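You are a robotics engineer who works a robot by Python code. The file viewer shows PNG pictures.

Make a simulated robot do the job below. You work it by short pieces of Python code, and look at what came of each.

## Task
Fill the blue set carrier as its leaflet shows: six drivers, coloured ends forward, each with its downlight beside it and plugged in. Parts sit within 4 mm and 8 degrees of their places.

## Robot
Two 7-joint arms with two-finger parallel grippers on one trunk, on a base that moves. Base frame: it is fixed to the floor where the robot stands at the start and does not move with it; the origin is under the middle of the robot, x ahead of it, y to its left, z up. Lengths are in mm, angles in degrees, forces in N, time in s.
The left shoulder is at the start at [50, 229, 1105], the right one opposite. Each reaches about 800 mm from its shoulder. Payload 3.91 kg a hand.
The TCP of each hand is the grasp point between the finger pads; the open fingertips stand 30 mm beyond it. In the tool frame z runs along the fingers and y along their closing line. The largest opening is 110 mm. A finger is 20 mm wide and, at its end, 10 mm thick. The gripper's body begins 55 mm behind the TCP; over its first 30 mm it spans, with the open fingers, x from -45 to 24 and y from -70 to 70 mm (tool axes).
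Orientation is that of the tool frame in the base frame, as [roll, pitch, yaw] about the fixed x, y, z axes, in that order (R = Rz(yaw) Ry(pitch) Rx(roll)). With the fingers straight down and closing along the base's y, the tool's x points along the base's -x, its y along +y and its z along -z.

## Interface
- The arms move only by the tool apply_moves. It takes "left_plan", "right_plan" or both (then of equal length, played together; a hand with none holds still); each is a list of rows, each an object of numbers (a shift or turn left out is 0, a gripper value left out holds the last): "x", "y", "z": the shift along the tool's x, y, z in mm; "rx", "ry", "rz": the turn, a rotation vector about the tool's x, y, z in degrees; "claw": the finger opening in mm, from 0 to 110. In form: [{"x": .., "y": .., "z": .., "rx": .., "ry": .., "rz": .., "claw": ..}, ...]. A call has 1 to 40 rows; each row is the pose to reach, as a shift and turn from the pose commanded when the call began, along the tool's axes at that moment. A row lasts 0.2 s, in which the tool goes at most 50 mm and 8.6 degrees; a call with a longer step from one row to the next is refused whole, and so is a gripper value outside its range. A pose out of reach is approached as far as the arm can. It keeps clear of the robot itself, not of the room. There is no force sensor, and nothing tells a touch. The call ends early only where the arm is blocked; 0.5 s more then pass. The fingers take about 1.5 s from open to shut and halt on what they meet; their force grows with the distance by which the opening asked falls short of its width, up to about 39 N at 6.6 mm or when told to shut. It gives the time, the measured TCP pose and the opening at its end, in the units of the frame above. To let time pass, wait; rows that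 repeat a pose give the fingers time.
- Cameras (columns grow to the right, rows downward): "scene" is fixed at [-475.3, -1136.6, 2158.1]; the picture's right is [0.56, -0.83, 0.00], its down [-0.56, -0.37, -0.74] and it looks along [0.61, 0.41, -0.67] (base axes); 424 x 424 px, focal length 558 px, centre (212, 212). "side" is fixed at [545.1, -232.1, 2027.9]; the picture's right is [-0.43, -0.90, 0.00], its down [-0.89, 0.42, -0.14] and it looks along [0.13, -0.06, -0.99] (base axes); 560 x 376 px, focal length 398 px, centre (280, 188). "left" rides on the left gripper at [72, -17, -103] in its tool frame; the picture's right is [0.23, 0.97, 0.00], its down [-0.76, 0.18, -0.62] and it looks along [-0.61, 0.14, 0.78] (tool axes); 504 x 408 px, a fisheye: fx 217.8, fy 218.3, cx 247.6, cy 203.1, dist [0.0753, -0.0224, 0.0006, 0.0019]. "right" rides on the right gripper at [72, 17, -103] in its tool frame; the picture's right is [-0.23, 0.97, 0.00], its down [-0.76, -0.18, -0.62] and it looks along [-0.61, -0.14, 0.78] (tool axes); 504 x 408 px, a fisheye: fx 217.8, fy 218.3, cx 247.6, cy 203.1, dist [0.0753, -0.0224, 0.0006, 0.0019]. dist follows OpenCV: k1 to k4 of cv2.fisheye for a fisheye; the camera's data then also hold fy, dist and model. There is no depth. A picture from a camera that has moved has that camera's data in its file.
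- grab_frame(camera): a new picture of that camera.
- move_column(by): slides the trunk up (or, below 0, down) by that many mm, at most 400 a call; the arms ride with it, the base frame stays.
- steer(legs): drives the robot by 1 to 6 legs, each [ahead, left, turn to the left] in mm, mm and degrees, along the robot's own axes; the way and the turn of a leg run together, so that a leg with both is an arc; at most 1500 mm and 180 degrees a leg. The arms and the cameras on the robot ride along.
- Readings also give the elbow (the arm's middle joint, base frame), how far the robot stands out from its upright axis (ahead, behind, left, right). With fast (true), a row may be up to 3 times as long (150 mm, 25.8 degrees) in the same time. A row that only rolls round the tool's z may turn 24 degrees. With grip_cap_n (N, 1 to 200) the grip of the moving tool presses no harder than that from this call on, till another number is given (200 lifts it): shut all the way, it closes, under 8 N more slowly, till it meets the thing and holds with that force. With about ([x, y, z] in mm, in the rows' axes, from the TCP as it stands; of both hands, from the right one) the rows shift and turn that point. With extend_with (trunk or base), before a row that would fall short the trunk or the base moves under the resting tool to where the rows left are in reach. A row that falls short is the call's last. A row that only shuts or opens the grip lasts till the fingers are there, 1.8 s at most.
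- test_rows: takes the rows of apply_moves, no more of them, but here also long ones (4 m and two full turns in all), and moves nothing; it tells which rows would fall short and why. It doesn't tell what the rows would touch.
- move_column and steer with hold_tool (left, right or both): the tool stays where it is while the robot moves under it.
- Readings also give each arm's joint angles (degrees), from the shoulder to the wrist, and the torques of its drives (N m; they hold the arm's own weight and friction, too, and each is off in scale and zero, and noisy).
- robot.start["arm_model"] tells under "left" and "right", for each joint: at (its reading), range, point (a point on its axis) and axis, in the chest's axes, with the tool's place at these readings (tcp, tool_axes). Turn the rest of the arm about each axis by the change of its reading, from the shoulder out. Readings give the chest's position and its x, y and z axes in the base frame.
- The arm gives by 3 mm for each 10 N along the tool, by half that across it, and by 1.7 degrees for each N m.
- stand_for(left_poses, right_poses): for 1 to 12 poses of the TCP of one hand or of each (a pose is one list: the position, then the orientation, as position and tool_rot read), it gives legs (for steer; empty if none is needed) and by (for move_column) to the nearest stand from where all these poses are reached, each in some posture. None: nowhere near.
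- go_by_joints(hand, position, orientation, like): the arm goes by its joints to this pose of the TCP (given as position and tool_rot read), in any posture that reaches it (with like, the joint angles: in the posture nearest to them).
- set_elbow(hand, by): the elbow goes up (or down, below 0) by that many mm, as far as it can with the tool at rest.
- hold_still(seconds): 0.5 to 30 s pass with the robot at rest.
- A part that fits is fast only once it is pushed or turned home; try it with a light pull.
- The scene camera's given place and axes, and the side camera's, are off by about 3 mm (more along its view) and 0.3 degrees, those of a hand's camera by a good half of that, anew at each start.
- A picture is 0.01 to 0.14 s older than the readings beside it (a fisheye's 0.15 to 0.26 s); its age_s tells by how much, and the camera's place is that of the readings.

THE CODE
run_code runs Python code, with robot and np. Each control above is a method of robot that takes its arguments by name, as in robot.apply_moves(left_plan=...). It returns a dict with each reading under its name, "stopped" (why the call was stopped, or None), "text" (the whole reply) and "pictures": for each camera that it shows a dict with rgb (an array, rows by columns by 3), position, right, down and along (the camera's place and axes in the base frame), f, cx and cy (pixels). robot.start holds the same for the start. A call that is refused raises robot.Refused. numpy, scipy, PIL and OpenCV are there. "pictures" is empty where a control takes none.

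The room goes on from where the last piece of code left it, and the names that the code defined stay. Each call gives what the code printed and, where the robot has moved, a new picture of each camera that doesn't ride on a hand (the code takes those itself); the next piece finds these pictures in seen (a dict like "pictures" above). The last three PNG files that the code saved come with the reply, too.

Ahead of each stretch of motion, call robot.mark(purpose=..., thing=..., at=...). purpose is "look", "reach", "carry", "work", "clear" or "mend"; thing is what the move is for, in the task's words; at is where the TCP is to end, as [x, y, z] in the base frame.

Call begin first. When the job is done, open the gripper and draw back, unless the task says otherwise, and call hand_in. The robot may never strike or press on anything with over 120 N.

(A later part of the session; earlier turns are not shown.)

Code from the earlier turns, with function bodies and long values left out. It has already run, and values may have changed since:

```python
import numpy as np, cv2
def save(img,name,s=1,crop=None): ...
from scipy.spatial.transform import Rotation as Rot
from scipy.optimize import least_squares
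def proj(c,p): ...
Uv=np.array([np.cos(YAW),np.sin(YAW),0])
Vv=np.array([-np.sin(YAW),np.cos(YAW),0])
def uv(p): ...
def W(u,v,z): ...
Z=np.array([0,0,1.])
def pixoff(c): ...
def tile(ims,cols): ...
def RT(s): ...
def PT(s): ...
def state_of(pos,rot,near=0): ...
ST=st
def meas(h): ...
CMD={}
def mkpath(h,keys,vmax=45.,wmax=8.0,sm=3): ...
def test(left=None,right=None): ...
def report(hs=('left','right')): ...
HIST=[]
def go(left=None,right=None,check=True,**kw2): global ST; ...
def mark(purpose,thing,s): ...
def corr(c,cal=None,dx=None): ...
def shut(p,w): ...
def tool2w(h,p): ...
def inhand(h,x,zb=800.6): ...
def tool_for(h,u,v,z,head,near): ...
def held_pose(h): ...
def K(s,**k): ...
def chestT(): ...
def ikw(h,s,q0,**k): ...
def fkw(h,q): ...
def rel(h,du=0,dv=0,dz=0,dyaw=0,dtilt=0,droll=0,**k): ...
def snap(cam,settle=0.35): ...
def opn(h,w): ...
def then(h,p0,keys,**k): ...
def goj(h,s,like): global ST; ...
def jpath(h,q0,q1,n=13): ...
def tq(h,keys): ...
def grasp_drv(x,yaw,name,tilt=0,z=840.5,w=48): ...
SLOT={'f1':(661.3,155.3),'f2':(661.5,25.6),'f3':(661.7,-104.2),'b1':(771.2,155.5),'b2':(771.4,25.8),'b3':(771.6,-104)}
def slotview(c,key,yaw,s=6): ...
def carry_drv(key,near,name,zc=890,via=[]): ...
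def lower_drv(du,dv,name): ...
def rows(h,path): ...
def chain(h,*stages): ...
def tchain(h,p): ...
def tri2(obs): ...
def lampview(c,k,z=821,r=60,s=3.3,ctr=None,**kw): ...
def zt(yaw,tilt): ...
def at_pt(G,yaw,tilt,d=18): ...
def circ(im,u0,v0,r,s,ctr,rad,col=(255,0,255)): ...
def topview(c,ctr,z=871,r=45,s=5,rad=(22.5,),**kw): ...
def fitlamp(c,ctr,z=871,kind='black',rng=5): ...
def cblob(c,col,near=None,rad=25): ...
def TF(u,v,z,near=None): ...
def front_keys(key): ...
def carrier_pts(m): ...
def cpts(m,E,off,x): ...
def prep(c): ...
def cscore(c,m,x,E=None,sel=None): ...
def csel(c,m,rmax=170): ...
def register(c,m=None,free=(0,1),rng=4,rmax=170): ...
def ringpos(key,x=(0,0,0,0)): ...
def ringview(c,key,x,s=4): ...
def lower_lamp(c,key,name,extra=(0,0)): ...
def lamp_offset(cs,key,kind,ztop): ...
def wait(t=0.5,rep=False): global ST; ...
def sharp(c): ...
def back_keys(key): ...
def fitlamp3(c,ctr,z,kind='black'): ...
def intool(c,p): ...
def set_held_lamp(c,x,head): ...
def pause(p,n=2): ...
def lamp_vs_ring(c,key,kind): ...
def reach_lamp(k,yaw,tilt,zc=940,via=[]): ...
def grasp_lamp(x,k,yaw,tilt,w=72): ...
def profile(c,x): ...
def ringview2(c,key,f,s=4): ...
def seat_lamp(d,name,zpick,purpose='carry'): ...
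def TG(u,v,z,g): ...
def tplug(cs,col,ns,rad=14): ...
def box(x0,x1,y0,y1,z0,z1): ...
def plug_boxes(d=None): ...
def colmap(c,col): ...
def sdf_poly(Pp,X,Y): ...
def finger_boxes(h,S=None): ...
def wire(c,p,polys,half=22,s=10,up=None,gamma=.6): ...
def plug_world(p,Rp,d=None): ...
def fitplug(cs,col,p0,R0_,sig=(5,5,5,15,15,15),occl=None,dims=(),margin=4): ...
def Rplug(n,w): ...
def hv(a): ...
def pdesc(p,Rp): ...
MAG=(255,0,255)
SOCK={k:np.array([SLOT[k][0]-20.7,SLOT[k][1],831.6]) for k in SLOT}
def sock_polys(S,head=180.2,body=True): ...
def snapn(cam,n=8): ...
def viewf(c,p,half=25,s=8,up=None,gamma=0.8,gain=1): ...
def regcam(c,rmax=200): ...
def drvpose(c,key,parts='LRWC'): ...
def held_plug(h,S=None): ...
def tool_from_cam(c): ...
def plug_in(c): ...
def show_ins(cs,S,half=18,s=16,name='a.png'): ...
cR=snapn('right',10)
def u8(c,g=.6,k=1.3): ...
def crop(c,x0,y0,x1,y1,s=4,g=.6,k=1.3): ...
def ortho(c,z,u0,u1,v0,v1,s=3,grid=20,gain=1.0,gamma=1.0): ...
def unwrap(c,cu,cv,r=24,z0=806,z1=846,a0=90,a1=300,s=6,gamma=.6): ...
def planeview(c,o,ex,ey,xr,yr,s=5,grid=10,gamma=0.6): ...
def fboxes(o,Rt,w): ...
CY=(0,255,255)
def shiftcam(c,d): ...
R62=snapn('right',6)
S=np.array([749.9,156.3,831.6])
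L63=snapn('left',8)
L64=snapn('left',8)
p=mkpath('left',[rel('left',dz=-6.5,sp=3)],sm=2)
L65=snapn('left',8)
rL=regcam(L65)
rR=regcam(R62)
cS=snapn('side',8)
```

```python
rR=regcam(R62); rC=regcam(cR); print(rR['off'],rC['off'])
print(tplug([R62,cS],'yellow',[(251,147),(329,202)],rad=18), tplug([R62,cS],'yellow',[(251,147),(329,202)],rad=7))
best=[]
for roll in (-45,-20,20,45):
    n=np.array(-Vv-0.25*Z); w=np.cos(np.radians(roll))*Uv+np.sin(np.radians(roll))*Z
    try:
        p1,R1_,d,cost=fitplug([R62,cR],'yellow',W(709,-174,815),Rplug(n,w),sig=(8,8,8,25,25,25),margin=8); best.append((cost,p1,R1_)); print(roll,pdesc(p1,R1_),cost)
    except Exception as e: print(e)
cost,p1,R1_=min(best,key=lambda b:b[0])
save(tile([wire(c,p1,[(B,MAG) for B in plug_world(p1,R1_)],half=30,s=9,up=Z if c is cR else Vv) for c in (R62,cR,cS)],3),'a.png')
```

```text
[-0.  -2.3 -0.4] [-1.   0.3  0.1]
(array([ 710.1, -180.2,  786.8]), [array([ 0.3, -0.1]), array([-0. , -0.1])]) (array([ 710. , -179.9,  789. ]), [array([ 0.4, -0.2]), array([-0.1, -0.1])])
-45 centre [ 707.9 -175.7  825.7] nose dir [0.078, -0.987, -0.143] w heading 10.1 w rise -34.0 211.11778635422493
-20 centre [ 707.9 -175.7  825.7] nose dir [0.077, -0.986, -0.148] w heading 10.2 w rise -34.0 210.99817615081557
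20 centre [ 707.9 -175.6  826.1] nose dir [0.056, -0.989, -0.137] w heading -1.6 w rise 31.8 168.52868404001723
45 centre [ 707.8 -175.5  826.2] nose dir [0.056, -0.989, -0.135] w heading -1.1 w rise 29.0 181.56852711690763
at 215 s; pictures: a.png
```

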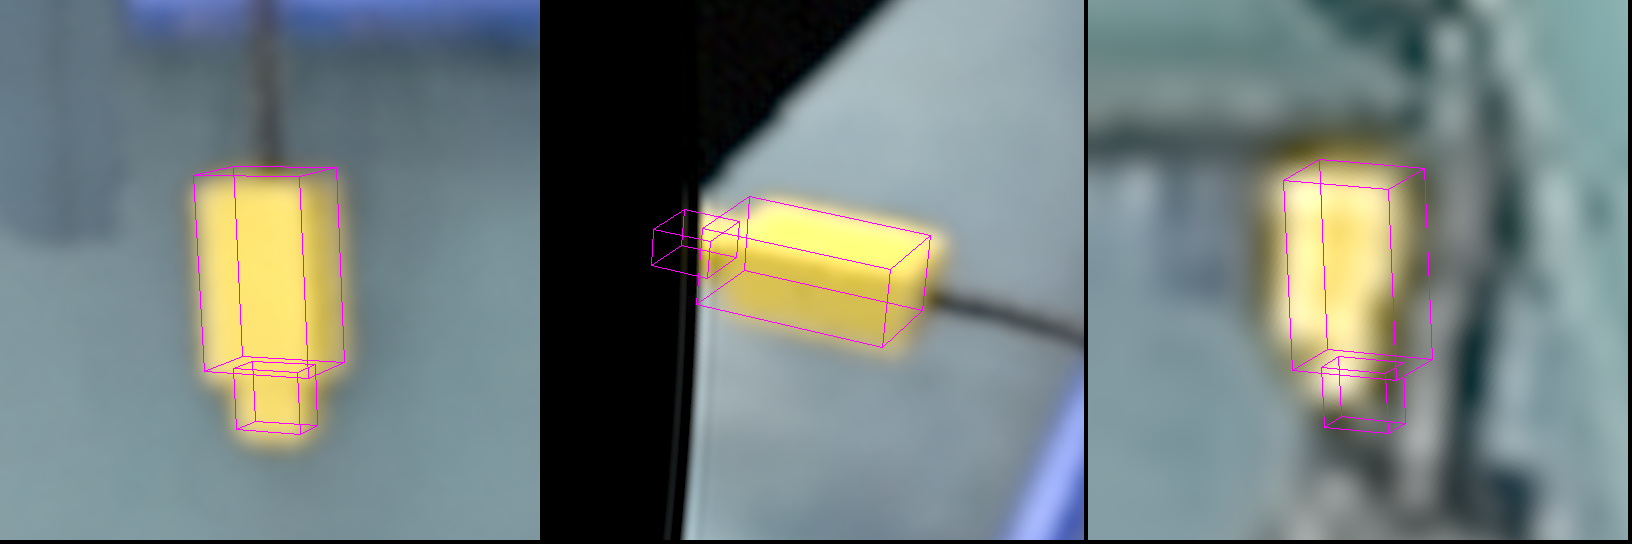

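```python
YP=(p1.copy(),R1_.copy())
p=mkpath('left',[K(CMD['left'],z=877.5,u=751,v=157.5,sp=8)],sm=2)
mark('work','red plug of the back black downlight',p[-1])
go(left=pause(p,1)); print(ST['left_joint torques'])
L66=snapn('left',8)
save(tile([crop(L65,180,80,320,220,4),crop(L66,180,80,320,220,4)],2),'a.png')
```

```text
t 215.9 stopped: None
left meas [749.3 157.4 877.8  89.9   0.1   0.2] err [-1.7 -0.1  0.3 -0.1  0.1  0.2] w 11.9 q [ 100   23 -112   90  -80   72  -47] elbow [ 527.  338. 1153.]
[15.01, 1.24, 6.63, -1.46, -0.01, 0.01, -0.19]
at 216 s; pictures: scene, side, a.png
```

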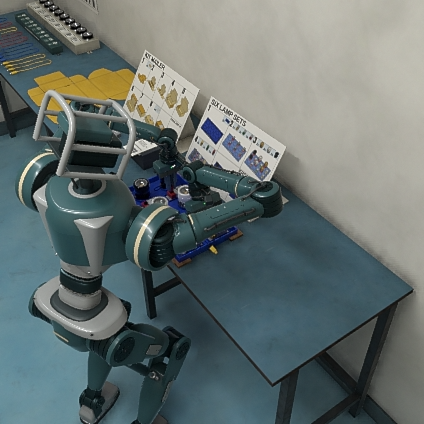

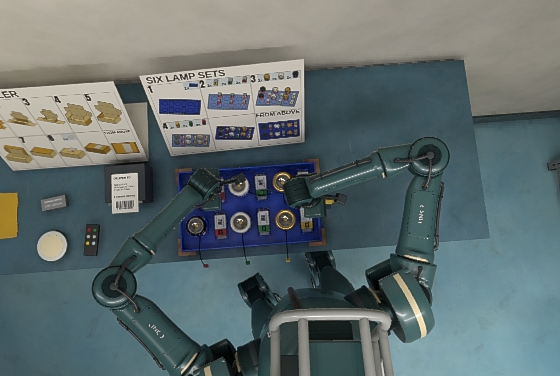

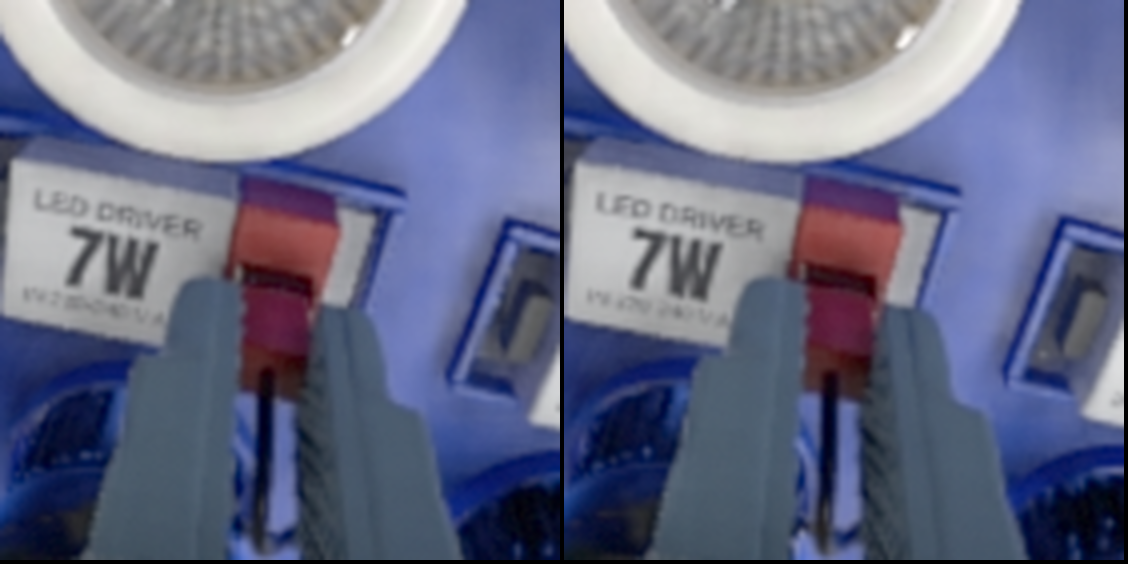

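```python
def st_from(p,R,hint=0):
    return np.array(state_of(p,Rot.from_matrix(R).as_euler('xyz',degrees=True),hint))[:6]
def grip_pose(p,Rp,a,off,hint,sgn=1,droll=0):
    """tool closing across w; the plug's nose points along (sin a,0,cos a) in the tool; plug centre at off in the tool"""
    Rq=Rp@Rot.from_rotvec([0,0,droll],degrees=True).as_matrix()
    n=Rq[:,2]; y=sgn*Rq[:,0]; t=np.cross(y,n); a=np.radians(a)
    z=np.cos(a)*n-np.sin(a)*t; x=np.cross(y,z); R=np.c_[x,y,z]
    return st_from(p-R@np.array(off,float),R,hint),R
for sg in(1,-1):
  for dr in (10,-10):
    s,R=grip_pose(*YP,50,(4,0,27),90,sg,dr); print(sg,dr,np.round(s,1),'z',uv(R[:,2]*100),'y',uv(R[:,1]*100))
```

```text
1 10 [ 718.7 -152.9  815.6  125.1   35.2 -125.6] z [-47.2 -74.2  47.5] y [74.6 -4.9 66.4]
1 -10 [ 713.4 -152.7  812.3  112.9   44.  -148.8] z [-24.6 -74.9  61.5] y [92.8  0.1 37.3]
-1 10 [ 694.7 -157.9  842.2   65.7  -21.6   45.6] z [ 54.5 -52.9 -65.1] y [-74.6   4.9 -66.4]
-1 -10 [ 700.  -158.1  845.6   77.2  -29.    25.2] z [ 31.8 -52.3 -79.1] y [-92.8  -0.1 -37.3]
at 216 s; pictures: none, as the robot has not moved
```

```python
def boxpts(x0,x1,y0,y1,z0,z1,st=5):
    g=[np.linspace(a,b,max(int(abs(b-a)/st)+1,2)) for a,b in((x0,x1),(y0,y1),(z0,z1))]
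    P=np.stack(np.meshgrid(*g,indexing='ij'),-1); m=np.zeros(P.shape[:3],bool); m[[0,-1]]=1; m[:,[0,-1]]=1; m[:,:,[0,-1]]=1
    return P[m]
def handpts(h,w):
    sg=1 if h=='right' else -1
    parts={'rail':boxpts(-24,24,-70,70,-85,-55),'box':boxpts(-45,-20,-22,22,-100,-55),'housing':boxpts(-32,32,-102,102,-135,-85),'cam':boxpts(50,98,17*sg-25,17*sg+25,-135,-85),
           'fingers':np.vstack([boxpts(-10,10,s*w/2,s*(w/2+t),a,b,3) for s in(1,-1) for t,a,b in((10,2,30),(14,-55,2))])}
    return parts
def sdbox(P,u0,u1,v0,v1,z1,z0=0):
    d=np.stack([np.maximum(u0-P[:,0],P[:,0]-u1),np.maximum(v0-P[:,1],P[:,1]-v1),np.maximum(z0-P[:,2],P[:,2]-z1)],1)
    return np.linalg.norm(np.maximum(d,0),axis=1)+np.minimum(d.max(1),0)
def sdcyl(P,u,v,r,z1):
    d=np.stack([np.hypot(P[:,0]-u,P[:,1]-v)-r,P[:,2]-z1],1); return np.linalg.norm(np.maximum(d,0),axis=1)+np.minimum(d.max(1),0)
PLUGGED={'b1','b2'}
def obst(P,skip=()):
    o={'table':sdbox(P,562,1300,-900,900,800,770),'wallF':sdbox(P,592,596,-143,274,828.5,800),'wallB':sdbox(P,825,829,-143,274,828.5,800),'wallR':sdbox(P,592,829,-143,-139,828.5,800),'wallL':sdbox(P,592,829,270,274,828.5,800),'printer':sdbox(P,711,900,365,480,872,800)}
    for k,(u,v) in SLOT.items():
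        o['lamp'+k]=sdcyl(P,u,v+64.5,29,872); o['drv'+k]=sdbox(P,u-40,u+40,v-17,v+17,824.6,800)
        o['sock'+k]=sdbox(P,u-27.4,u-14,v-5.5,v+5.5,854 if k in PLUGGED else 831.6,800)
    return {k:d for k,d in o.items() if k not in skip}
M_UV=np.array([Uv,Vv,Z])
def clear(h,path,skip=(),wmin=12,top=4):
    res={}
    for i,s in enumerate(np.atleast_2d(path)):
        R=RT(s); p=PT(s)
        for nm,B in handpts(h,max(s[6] if len(s)>6 else wmin,wmin)).items():
            P=(p+B@R.T)@M_UV.T
            for k,d in obst(P,skip).items():
                m=d.min()
                if m<res.get((nm,k),(1e9,))[0]: res[(nm,k)]=(round(float(m),1),i)
    return sorted(res.items(),key=lambda kv:kv[1])[:top]
sY,RY=grip_pose(*YP,50,(4,0,27),90,-1,-10)
sY0=sY.copy(); sY0[:3]-=32*uv(RY[:,2]*1000)/1000
print(np.round(sY0,1)); print(clear('right',np.r_[sY,26]))
pr=mkpath('right',[K(sY0,claw=30,sp=12)]); print(len(pr),clear('right',pr))
sF=at_pt((539,223,731),0,20,30); sF0=at_pt((539,223,731),0,20,30+60); print(sF,sF0,clear('left',np.r_[sF,30]))
p=mkpath('left',[K(CMD['left'],z=874.3,n=1)],sm=1); p=shut(p,26)
pl=then('left',p,[dict(z=915,sp=22),dict(u=715,v=175,z=955,yaw=75,tilt=3),dict(u=570,v=215,z=930,yaw=25,tilt=15,claw=34),K(sF0,claw=36)])
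print(len(pl),clear('left',pl[2:],top=6)); test(left=pl,right=pr)
```

```text
[ 689.8 -141.4  870.9   77.2  -29.    25.2]
[(('fingers', 'wallR'), (6.8, 0)), (('fingers', 'table'), (8.4, 0)), (('box', 'lampf3'), (11.5, 0)), (('rail', 'sockf3'), (22.8, 0))]
7 [(('fingers', 'wallR'), (7.1, 6)), (('box', 'lampf3'), (13.5, 6)), (('fingers', 'drvf3'), (27.4, 6)), (('rail', 'lampf3'), (31.7, 6))]
[528.7 223.  759.2   0.   20.    0. ] [508.2 223.  815.6   0.   20.    0. ] [(('fingers', 'table'), (25.0, 0)), (('box', 'table'), (28.0, 0)), (('rail', 'table'), (35.1, 0)), (('box', 'wallF'), (39.8, 0))]
18 [(('fingers', 'sockb1'), (5.8, 0)), (('fingers', 'lampb1'), (23.5, 1)), (('fingers', 'drvb1'), (25.2, 0)), (('fingers', 'table'), (27.7, 13)), (('fingers', 'lampb2'), (28.2, 0)), (('fingers', 'drvf1'), (36.7, 0))]
test 18 rows: left hand would fall short: row 15, 16, 17, 18 (row 15: joint 4 at its end (1 is at the shoulder); short by 29.0 mm and 6.0 degrees; the last pose is in reach with the trunk moved by 50.0 mm; with extend_with the robot looks for a place from which the rows are in reach)
at 216 s; pictures: scene, side
```

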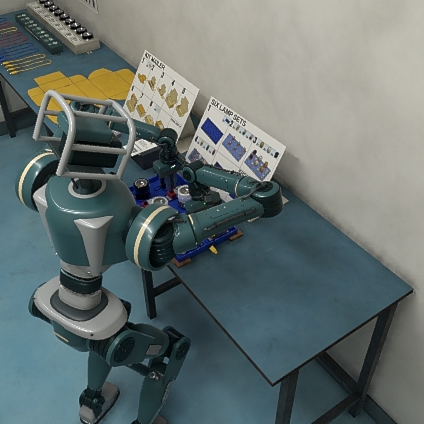

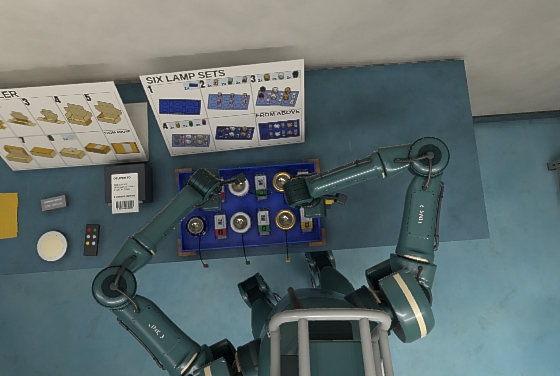

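```python
def trial(h,v,yaw,tilt,yaw2,tilt2,S,dz=0,via=()):
    g=at_pt((539,v,731),yaw,tilt,30); g0=at_pt((539,v,731),yaw,tilt,30+55); e=at_pt((S[0],S[1],852),yaw2,tilt2,30)
    y0=CMD[h][3]
    keys=list(via)+[dict(u=590,v=v,z=930,yaw=yaw+.3*(y0-yaw),tilt=tilt*.6,roll=0),K(g0),K(g),dict(u=g[0]+12,z=850),dict(u=590,v=v-25,z=895,yaw=(yaw*2+yaw2)/3,tilt=(2*tilt+tilt2)/3),K(e)]
    p=chain(h,keys); p[:,2]-=dz*np.clip(np.arange(len(p))/4,0,1)
    return tchain(h,p)
for dz in (0,80):
    print('dz',dz)
    for a in ((0,12,90,12),(0,20,90,20),(180,-12,270,-12),(180,-20,270,-20)):
        print(' L red',a,trial('left',223,*a,SOCK['f1'],dz)[:150])
        print(' L green',a,trial('left',89,*a,SOCK['f2'],dz)[:150])
    for a in ((0,12,90,12),(180,-12,270,-12),(-180,-12,-90,-12),(180,-12,90,-12)):
        print(' R yellow',a,trial('right',-39,*a,SOCK['f3'],dz)[:150])
```

```text
dz 0
 L red (0, 12, 90, 12) every row is in reach
 L green (0, 12, 90, 12) every row is in reach
 L red (0, 20, 90, 20) left hand would fall short: row 12, 13, 16, 17, 18 (row 12: joint 4 at its end (1 is at the shoulder); short by 35.0 mm and 7.0 degrees; another postu
 L green (0, 20, 90, 20) left hand would fall short: row 12, 13, 14, 15, 16, 17 (row 12: joint 4 at its end (1 is at the shoulder); short by 40.0 mm and 8.0 degrees; another p
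 L red (180, -12, 270, -12) every row is in reach
 L green (180, -12, 270, -12) every row is in reach
 L red (180, -20, 270, -20) left hand would fall short: row 12, 13, 16, 17, 18 (row 12: joint 4 at its end (1 is at the shoulder); short by 16.0 mm and 3.0 degrees; another postu
 L green (180, -20, 270, -20) left hand would fall short: row 11, 12, 13, 14, 15, 16, 17, 18 (row 11: joint 4 at its end (1 is at the shoulder); short by 13.0 mm and 3.0 degrees; a
 R yellow (0, 12, 90, 12) right hand would fall short: row 11, 12, 13, 14, 15, 16, 17, 18, 19, 20, 21, 22, 23, 24, 25, 26 (row 11: the arm would meet the robot's body; short by
 R yellow (180, -12, 270, -12) right hand would fall short: row 22, 23, 24, 25, 26 (row 22: joint 4 at its end (1 is at the shoulder); short by 10.0 mm and 8.0 degrees; another post
 R yellow (-180, -12, -90, -12) right hand would fall short: row 21, 22, 23, 24, 25, 26, 27, 28, 29, 30, 31, 32, 33, 34, 35, 36, 37, 38, 39, 40 (row 21: joint 5, 7 at its end (1 is a
 R yellow (180, -12, 90, -12) every row is in reach
dz 80
 L red (0, 12, 90, 12) every row is in reach
 L green (0, 12, 90, 12) every row is in reach
 L red (0, 20, 90, 20) every row is in reach
 L green (0, 20, 90, 20) every row is in reach
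 L red (180, -12, 270, -12) every row is in reach
 L green (180, -12, 270, -12) every row is in reach
 L red (180, -20, 270, -20) every row is in reach
 L green (180, -20, 270, -20) every row is in reach
 R yellow (0, 12, 90, 12) right hand would fall short: row 13, 14, 15, 16 (row 13: the arm would meet the robot's body; short by 29.0 mm and 6.0 degrees; another posture of the
 R yellow (180, -12, 270, -12) every row is in reach
 R yellow (-180, -12, -90, -12) right hand would fall short: row 17, 18, 19, 20, 21, 22, 23, 24, 25, 26, 27, 28, 29, 30, 31, 32, 33, 34, 35, 36, 37, 38 (row 17: joint 6, 7 at its end
 R yellow (180, -12, 90, -12) every row is in reach
at 216 s; pictures: scene, side
```

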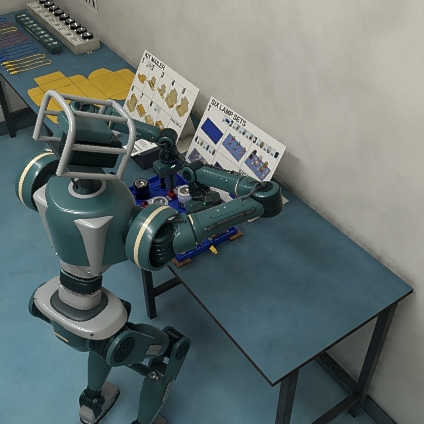

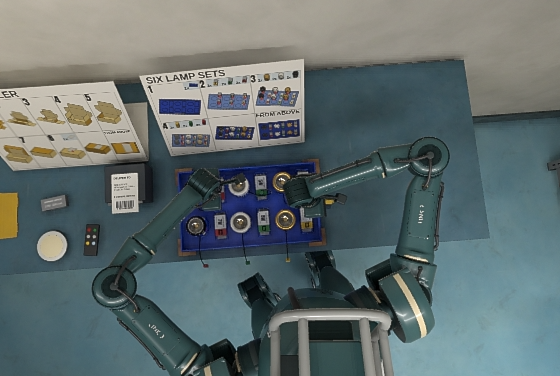

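```python
p=mkpath('left',[K(CMD['left'],z=874.3,n=1)],sm=1); p=shut(p,26)
mark('clear','red plug of the back black downlight',CMD['left']+[0,0,77,0,0,0,0])
go(left=p)
z0=ST['chest position'][2]; m0={h:meas(h) for h in CMD}
ST=robot.move_column(by=80,hold_tool='right'); HIST.append(ST); print(ST['stopped'],ST['time'],ST['chest position'],z0)
for h in CMD: print(h,np.round(meas(h)-m0[h],1))
CMD['left'][2]+=80
report()
L67=snapn('left',6); R63=snapn('right',6)
save(tile([u8(L67),u8(R63)],2),'a.png')
```

```text
t 216.6 stopped: None
left meas [751.  156.  875.2  89.9   0.1   0.2] err [ 0.  -1.5  0.9 -0.1  0.1  0.2] w 25.9 q [ 100   23 -112   90  -81   72  -47] elbow [ 526.  335. 1152.]
None 218.6 [273.7, -207.5, 1190.9] 1109.8
left [-1.   0.6 79.1 -0.  -0.  -0.1]
right [-0.1  0.3 -1.2  0.  -0.  -0.1]
left meas [750.1 156.6 954.3  89.9   0.1   0.1] err [-0.9 -0.9  0.  -0.1  0.1  0.1] w 25.9 q [ 100   22 -113   90  -80   72  -47] elbow [ 527.  338. 1238.]
right meas [ 710.1 -149.9  914.    90.   -25.1   -0.1] err [-0.9  0.1 -1.   0.  -0.1 -0.1] w 33.4 q [  92   35 -113  118   87  -94   14] elbow [ 767. -348. 1189.]
at 219 s; pictures: scene, side, a.png
```

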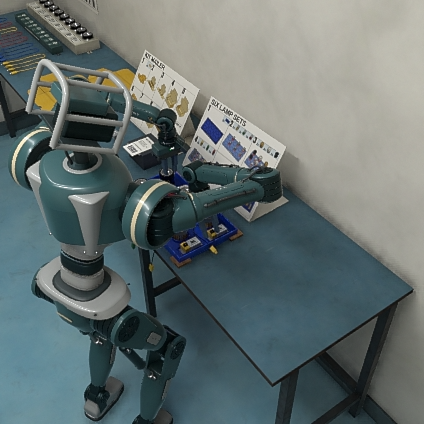

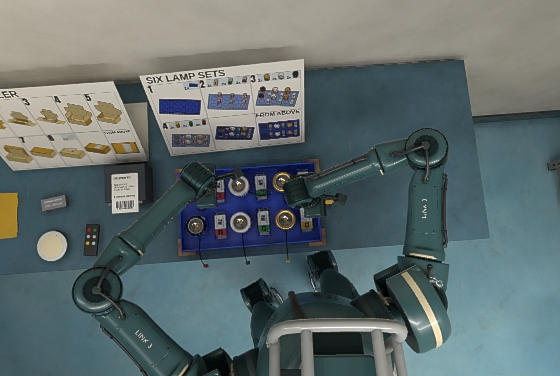

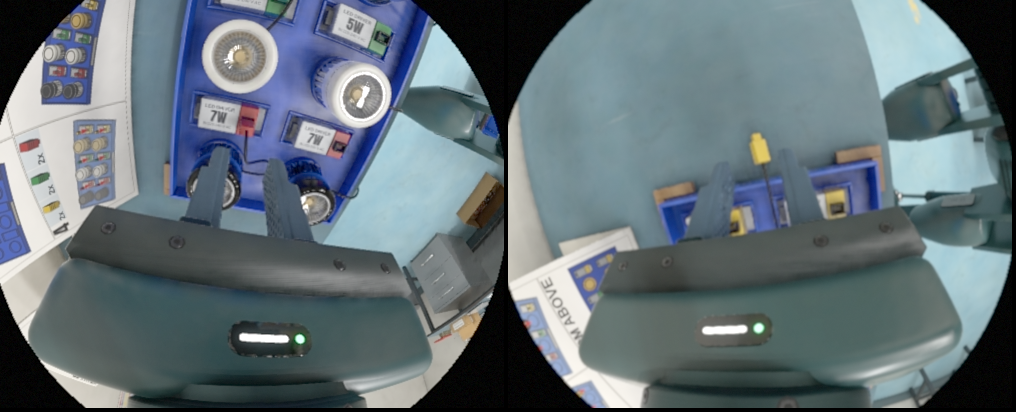

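```python
pl=mkpath('left',[dict(u=690,v=180,z=958,yaw=68,tilt=4),dict(u=565,v=215,z=925,yaw=24,tilt=14,claw=34),K(sF0,claw=36)])
pr=mkpath('right',[K(sY0,claw=30,sp=12)])
print(len(pl),len(pr),clear('left',pl))
mark('reach','yellow plug of the back gold downlight',pr[-1])
go(left=pause(pl,1),right=pr)
L68=snapn('left',6); R64=snapn('right',6); cS=snapn('side',8)
save(tile([u8(L68),u8(R64)],2),'a.png')
p1,R1_,d,cost=fitplug([R64,R63,cR],'yellow',*YP,sig=(4,4,4,12,12,12),margin=6); print(pdesc(p1,R1_),cost)
save(tile([wire(c,p1,[(B,MAG) for B in plug_world(p1,R1_)],half=30,s=9,up=Z if c is cR else Vv) for c in (R64,R63,cR)],3),'b.png')
```

```text
14 7 [(('fingers', 'table'), (27.9, 11)), (('fingers', 'lampf1'), (37.2, 7)), (('fingers', 'wallF'), (37.7, 10)), (('fingers', 'wallL'), (52.3, 10))]
t 221.8 stopped: None
left meas [506.8 220.5 814.7  -0.1  20.1  -0.1] err [-1.4 -2.5 -0.9 -0.1  0.1 -0.1] w 35.8 q [  71   69 -123  137 -157   56 -109] elbow [ 297.  444. 1141.]
right meas [ 689.6 -141.9  870.6   77.1  -28.9   25.2] err [-0.2 -0.5 -0.3 -0.1  0.1 -0. ] w 30.9 q [  87   20 -122  119   72 -101   42] elbow [ 767. -269. 1163.]
centre [ 708.3 -174.3  827.5] nose dir [0.061, -0.984, -0.166] w heading -3.1 w rise 34.4 191.3129246507781
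at 222 s; pictures: scene, side, a.png, b.png
```

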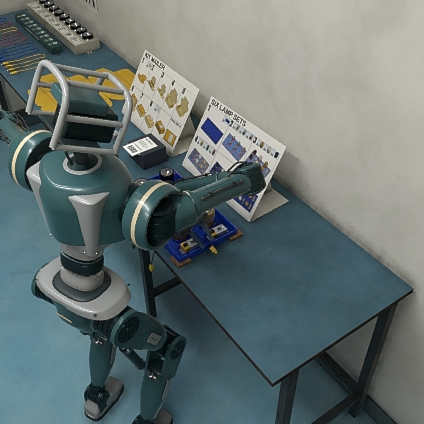

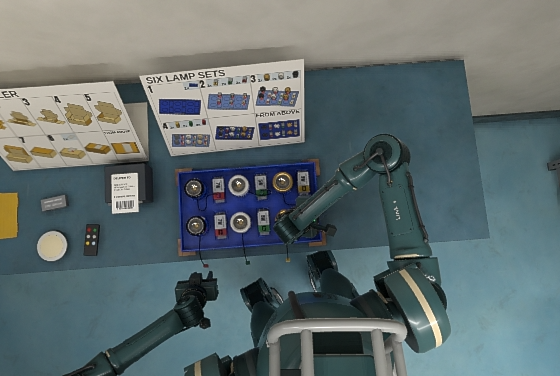

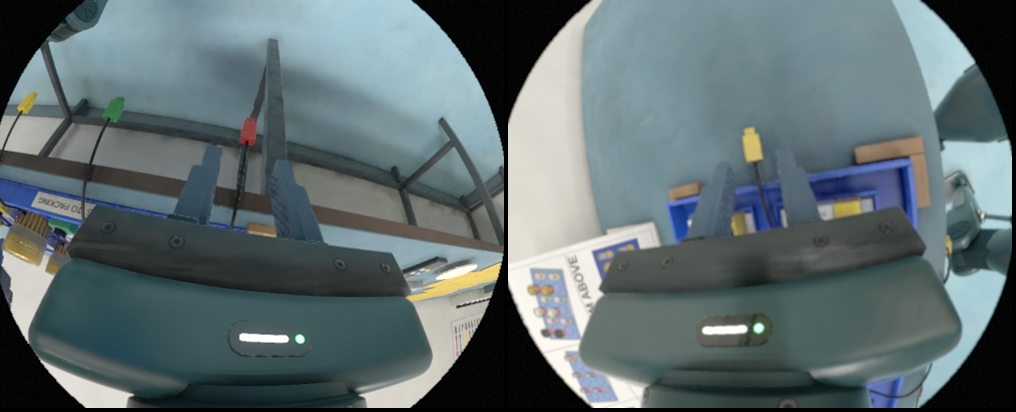

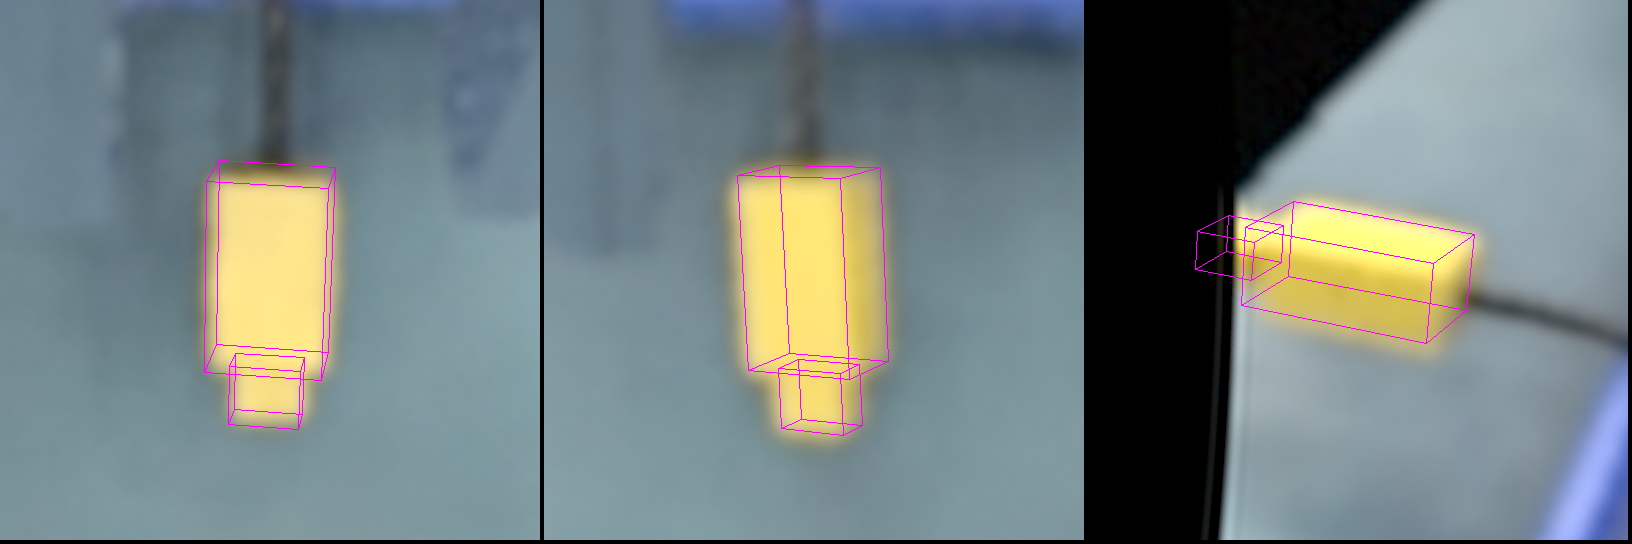

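```python
o,Rt=tool_from_cam(R64); q=Rt.T@(p1-o); print(q,np.round(Rt.T@R1_,2))
dd=uv(Rt@(q-[4,0,27.])); print(dd)
pr=mkpath('right',[rel('right',*dd,claw=24,sp=11)],sm=2); print(clear('right',pr))
mark('reach','yellow plug of the back gold downlight',pr[-1])
go(right=shut(pause(pr,1),0))
R65=snapn('right',6); o,Rt=tool_from_cam(R65)
a=np.radians(50); Rg=Rplug([np.sin(a),0,np.cos(a)],[0,1.,0])
p2,R2_,d,cost=fitplug([R65],'yellow',o+Rt@np.array([4,0,27.]),Rt@Rg,sig=(1.5,3,1.5,6,6,6),occl=[fboxes(o,Rt,12.3)[:2]])
print(Rt.T@(p2-o),np.round(Rt.T@R2_,2))
save(tile([wire(R65,p2,[(B,MAG) for B in plug_world(p2,R2_)]+[(B,CY) for B in fboxes(o,Rt,12.3)[::2]],half=30,s=10,up=Vv),viewf(R65,p2,30,10,Vv)],2),'b.png')
```

```text
[ 2.5 -1.  59.9] [[ 0.1  0.7  0.8]
 [-1.   0.2  0. ]
 [-0.2 -0.7  0.7]]
[ 11.7 -15.8 -26.4]
[(('fingers', 'wallR'), (5.6, 3)), (('fingers', 'table'), (7.7, 3)), (('box', 'lampf3'), (10.2, 3)), (('rail', 'sockf3'), (21.3, 3))]
t 223.4 stopped: None
right meas [ 700.  -155.7  844.3   77.2  -29.    25.2] err [-1.6  1.5 -0.2 -0.   0.  -0. ] w 11.8 q [  84   22 -125  117   68  -98   40] elbow [ 767. -282. 1150.]
[ 2.6 -0.  32.3] [[ 0.1 -0.7  0.7]
 [ 1.   0.2 -0. ]
 [-0.1  0.7  0.7]]
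at 223 s; pictures: scene, side, b.png
```

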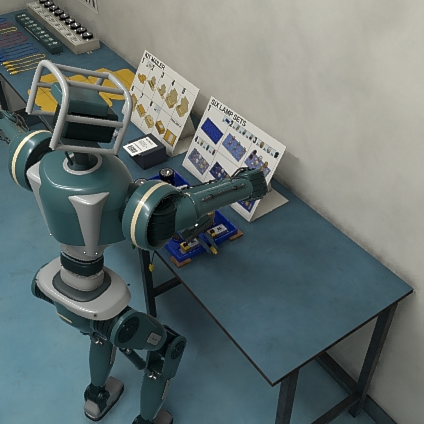

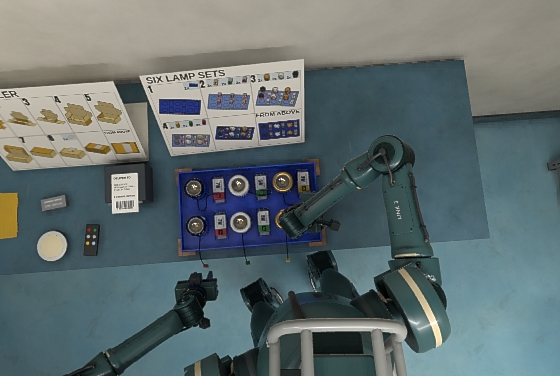

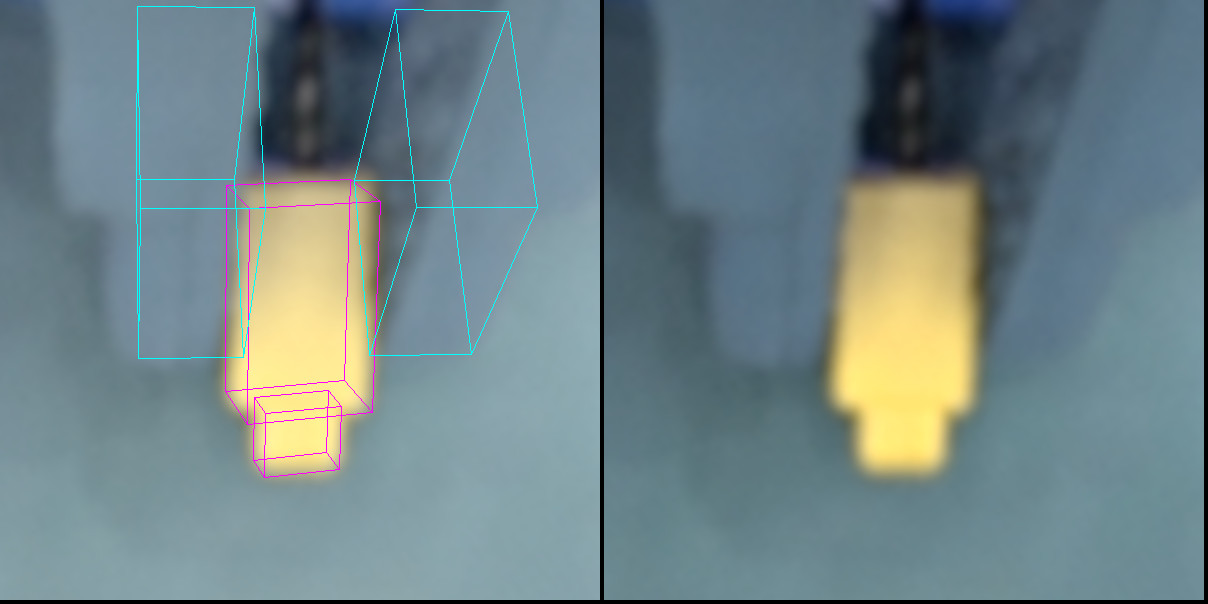

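```python
q=Rt.T@(p1-o); n=Rt.T@R1_[:,2]; print('from before the grasp',q,'a',np.degrees(np.arctan2(n[0],n[2])))
def inhand(c,col,q0,a0,sig_depth=1.0,sig_a=3,occl=True,w=12.3):
    o,Rt=tool_from_cam(c); cc=corr(c); Rg=Rplug([np.sin(np.radians(a0)),0,np.cos(np.radians(a0))],[0,1.,0])
    p0=o+Rt@np.array(q0,float); px=proj(cc,np.vstack(plug_world(p0,Rt@Rg)))+pixoff(c)
    x0,y0=np.floor(px.min(0)-7).astype(int); x1,y1=np.ceil(px.max(0)+7).astype(int); Y,X=np.mgrid[y0:y1,x0:x1]; M=colmap(c,col)[y0:y1,x0:x1]
    wt=np.ones(X.shape); near=fboxes(o,Rt,w)[:2] if c['cam']=='right' else fboxes(o,Rt,w)[2:]
    if occl:
        for B in near: wt*=sdf_poly(proj(cc,B)+pixoff(c),X,Y)>0.7
    ins=np.minimum(*[sdf_poly(proj(cc,B)+pixoff(c),X,Y) for B in plug_world(p0,Rt@Rg)]); M=np.clip(M/np.percentile(M[(ins<1)&(wt>0)],60)*1.5-.25,0,1)
    r=Rt.T@(p0-cc['position']); r[1]=0; r/=np.linalg.norm(r); e=np.array([r[2],0,-r[0]])
    def un(x):
        a=np.radians(a0+x[3]); return np.array(q0)+x[0]*e+x[1]*np.array([0,1,0])+x[2]*r,Rplug([np.sin(a),0,np.cos(a)],[0,1.,0])
    def res(x,soft):
        q,Rg=un(x); s_=np.minimum(*[sdf_poly(proj(cc,B)+pixoff(c),X,Y) for B in plug_world(o+Rt@q,Rt@Rg)])
        return np.r_[((1/(1+np.exp(np.clip(s_/soft,-30,30)))-M)*wt).ravel()/1.5,x/[4,2,sig_depth*.3,sig_a*.3]]
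    x=np.zeros(4)
    for soft in(1.2,.5): x=least_squares(res,x,args=(soft,),jac='3-point').x
    q,Rg=un(x); return q,Rg,a0+x[3]
qY,RgY,aY=inhand(R65,'yellow',[q[0],0,q[2]],np.degrees(np.arctan2(n[0],n[2]))); print(qY,aY)
save(tile([wire(R65,p2,[(B,MAG) for B in plug_world(o+Rt@qY,Rt@RgY)]+[(B,CY) for B in fboxes(o,Rt,12.3)[::2]],half=30,s=10,up=Vv),viewf(R65,p2,30,10,Vv)],2),'b.png')
PLUG=(qY,RgY)
def tcp_for(nose,yaw,tilt,plug=None,roll=0):
    q,Rg=plug or PLUG; s=np.r_[0,0,0,yaw,tilt,roll]; s[:3]=np.array(nose,float)-M_UV@(RT(s)@(q+18*Rg[:,2])); return s
def nose_of(s,plug=None):
    q,Rg=plug or PLUG; return np.array(s[:3])+M_UV@(RT(s)@(q+18*Rg[:,2]))
sA=tcp_for((722,-104,843),90,aY); print(sA,nose_of(CMD['right']))
k1=tcp_for((712,-170,852),81,-10,roll=17); k2=tcp_for((716,-135,852),86,20,roll=8)
pr=mkpath('right',[K(k1),K(k2),K(sA)]); print(len(pr),clear('right',pr))
for s in pr: print(np.round(s,0),np.round(nose_of(s)),np.round(np.array(s[:3])+M_UV@(RT(s)@(qY-11*RgY[:,2]))))
test(right=pr)
```

```text
from before the grasp [ 5.7 -1.4 24.6] a 48.413644207234334
[ 6.   0.9 24.8] 48.322570118619524
[ 722.9 -118.6  882.    90.    48.3    0. ] [ 708.7 -193.   824.4]
13 [(('fingers', 'wallR'), (7.8, 0)), (('fingers', 'table'), (13.3, 0)), (('box', 'lampf3'), (13.6, 0)), (('fingers', 'sockb3'), (23.6, 12))]
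[ 702. -156.  848.   78.  -27.   24.    0.] [ 709. -191.  827.] [ 707. -163.  833.]
[ 703. -152.  858.   79.  -22.   22.    0.] [ 710. -185.  834.] [ 708. -157.  842.]
[ 705. -147.  872.   80.  -15.   19.    0.] [ 711. -177.  843.] [ 709. -150.  855.]
[ 706. -143.  881.   81.   -9.   17.    0.] [ 712. -168.  849.] [ 710. -144.  864.]
[ 708. -139.  886.   82.   -2.   14.    0.] [ 713. -160.  850.] [ 711. -138.  869.]
[ 709. -135.  888.   84.    6.   12.    0.] [ 714. -152.  850.] [ 712. -132.  871.]
[ 711. -132.  891.   85.   13.   10.    0.] [ 715. -143.  851.] [ 713. -126.  874.]
[ 712. -128.  892.   86.   20.    8.    0.] [ 716. -135.  851.] [ 714. -121.  876.]
[ 715. -126.  890.   87.   27.    6.    0.] [ 718. -127.  849.] [ 716. -116.  876.]
[ 717. -123.  888.   88.   34.    4.    0.] [ 719. -119.  846.] [ 718. -112.  874.]
[ 720. -121.  885.   89.   41.    2.    0.] [ 721. -111.  844.] [ 720. -108.  873.]
[ 722. -119.  883.   90.   46.    1.    0.] [ 722. -106.  843.] [ 722. -105.  872.]
[ 723. -119.  882.   90.   48.    0.    0.] [ 722. -104.  843.] [ 722. -104.  872.]
test 13 rows: every row is in reach
at 223 s; pictures: scene, side, b.png
```

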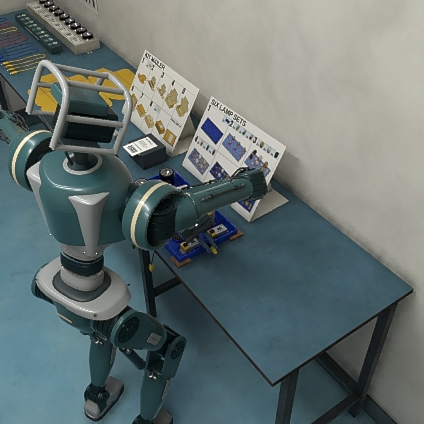

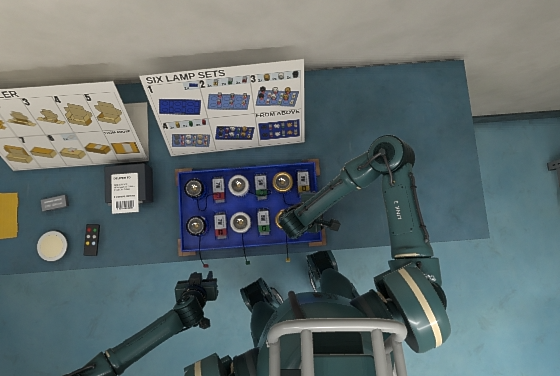

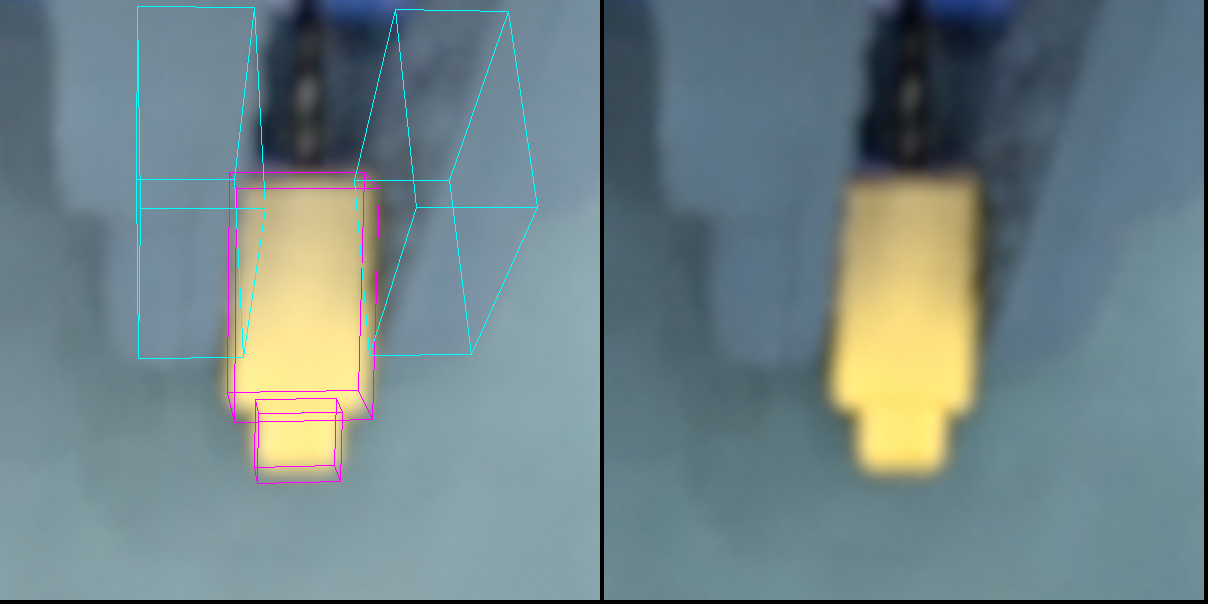

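```python
mark('carry','yellow plug of the back gold downlight',pr[-1])
go(right=pause(pr,1))
R66=snapn('right',6); cS=snapn('side',16)
rR=regcam(R66); print(rR['off']); S=np.array([751.8,-104,831.6])
p,Rp=plug_in(rR); print(pdesc(p,Rp),'nose',uv(p+18*Rp[:,2]))
save(tile([wire(rR,W(735,-104,838),sock_polys(S)+[(B,MAG) for B in plug_world(p,Rp)],half=36,s=9,up=Z),u8(R66)],2),'a.png')
save(tile([ortho(corr(cS),z,620,820,-170,-40,s=5,grid=10,gamma=.8) for z in(872,831)],2),'b.png')
```

```text
t 226.4 stopped: None
right meas [ 722.8 -118.9  883.2   90.    48.6   -0.1] err [-0.1 -0.3  1.2  0.   0.3 -0.1] w 11.8 q [  83   70 -123  124   86  -13  -27] elbow [ 674. -511. 1165.]
[ 0.9 -1.3  2.2]
centre [ 720.3 -103.2  859.6] nose dir [-0.001, 0.002, -1.0] w heading 180.0 w rise 0.1 nose [ 720.3 -103.1  841.6]
at 226 s; pictures: scene, side, a.png, b.png
```

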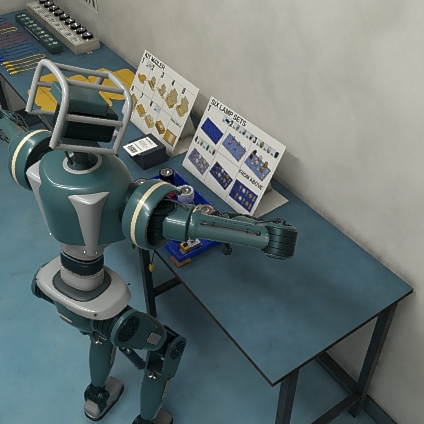

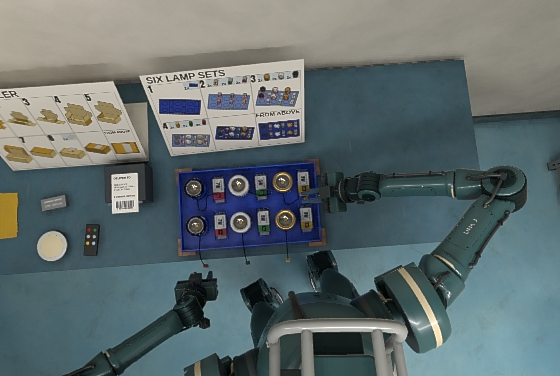

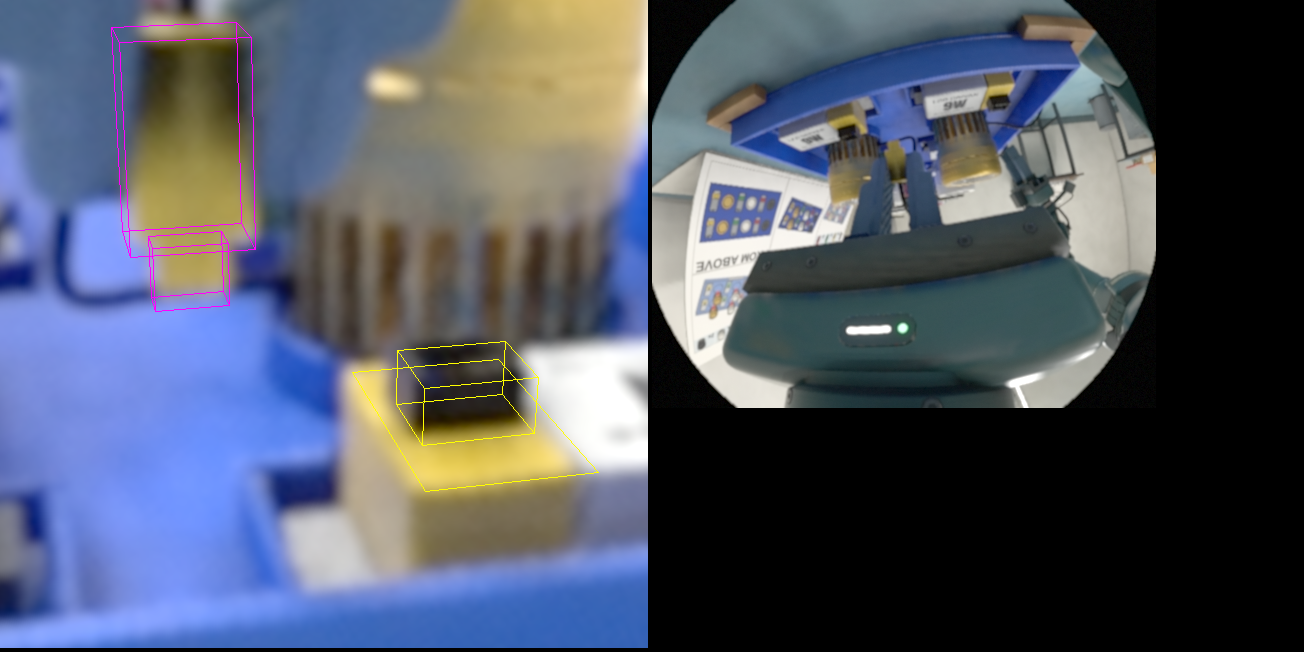

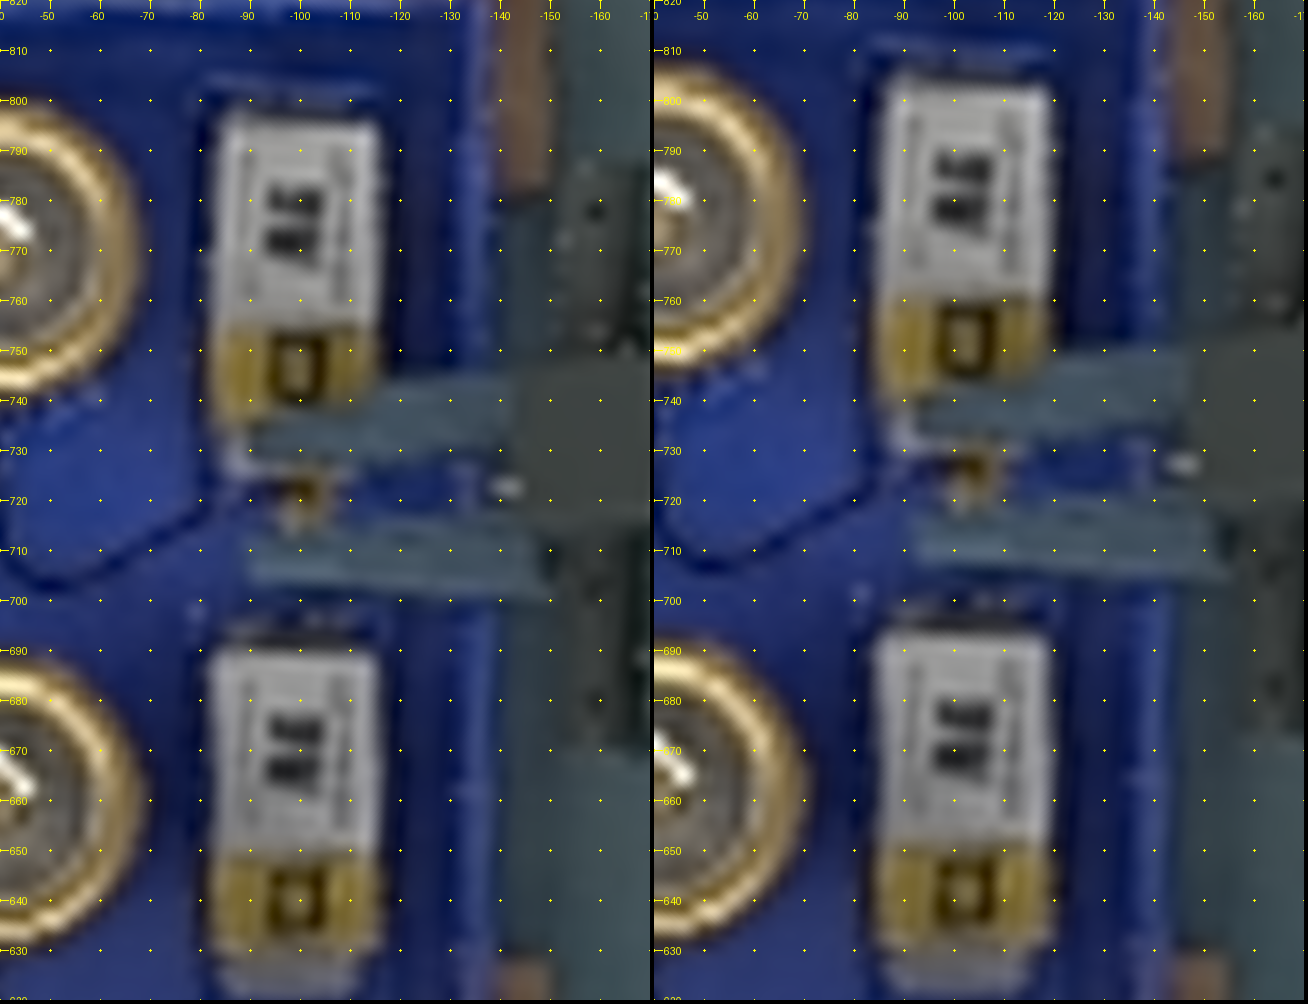

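```python
pr=mkpath('right',[rel('right',du=24,dv=-1.3,dz=-1,sp=14),rel('right',du=31,dv=-1.3,dz=-6,sp=7)],sm=2)
mark('carry','yellow plug of the back gold downlight',pr[-1])
go(right=pause(pr,1))
R67=snapn('right',8); cS2=snapn('side',16)
rR=regcam(R67); print(rR['off']); show_ins([rR],S,half=22,s=14)
save(tile([ortho(corr(c),872,700,790,-150,-60,s=7,grid=10,gamma=.8) for c in(cS,cS2)],2),'b.png')
```

```text
t 227.6 stopped: None
right meas [ 752.8 -118.   874.9   89.8   48.5   -0.2] err [-1.1  1.9 -1.1 -0.2  0.2 -0.2] w 11.8 q [  79   69 -116  118  104  -16  -44] elbow [ 678. -506. 1155.]
[ 2.7 -0.1  2.1]
centre [ 749.8 -104.2  854. ] nose dir [-0.001, 0.002, -1.0] w heading -179.9 w rise 0.1 nose tip - socket [-2.  -0.1  4.4]
at 228 s; pictures: scene, side, a.png, b.png
```

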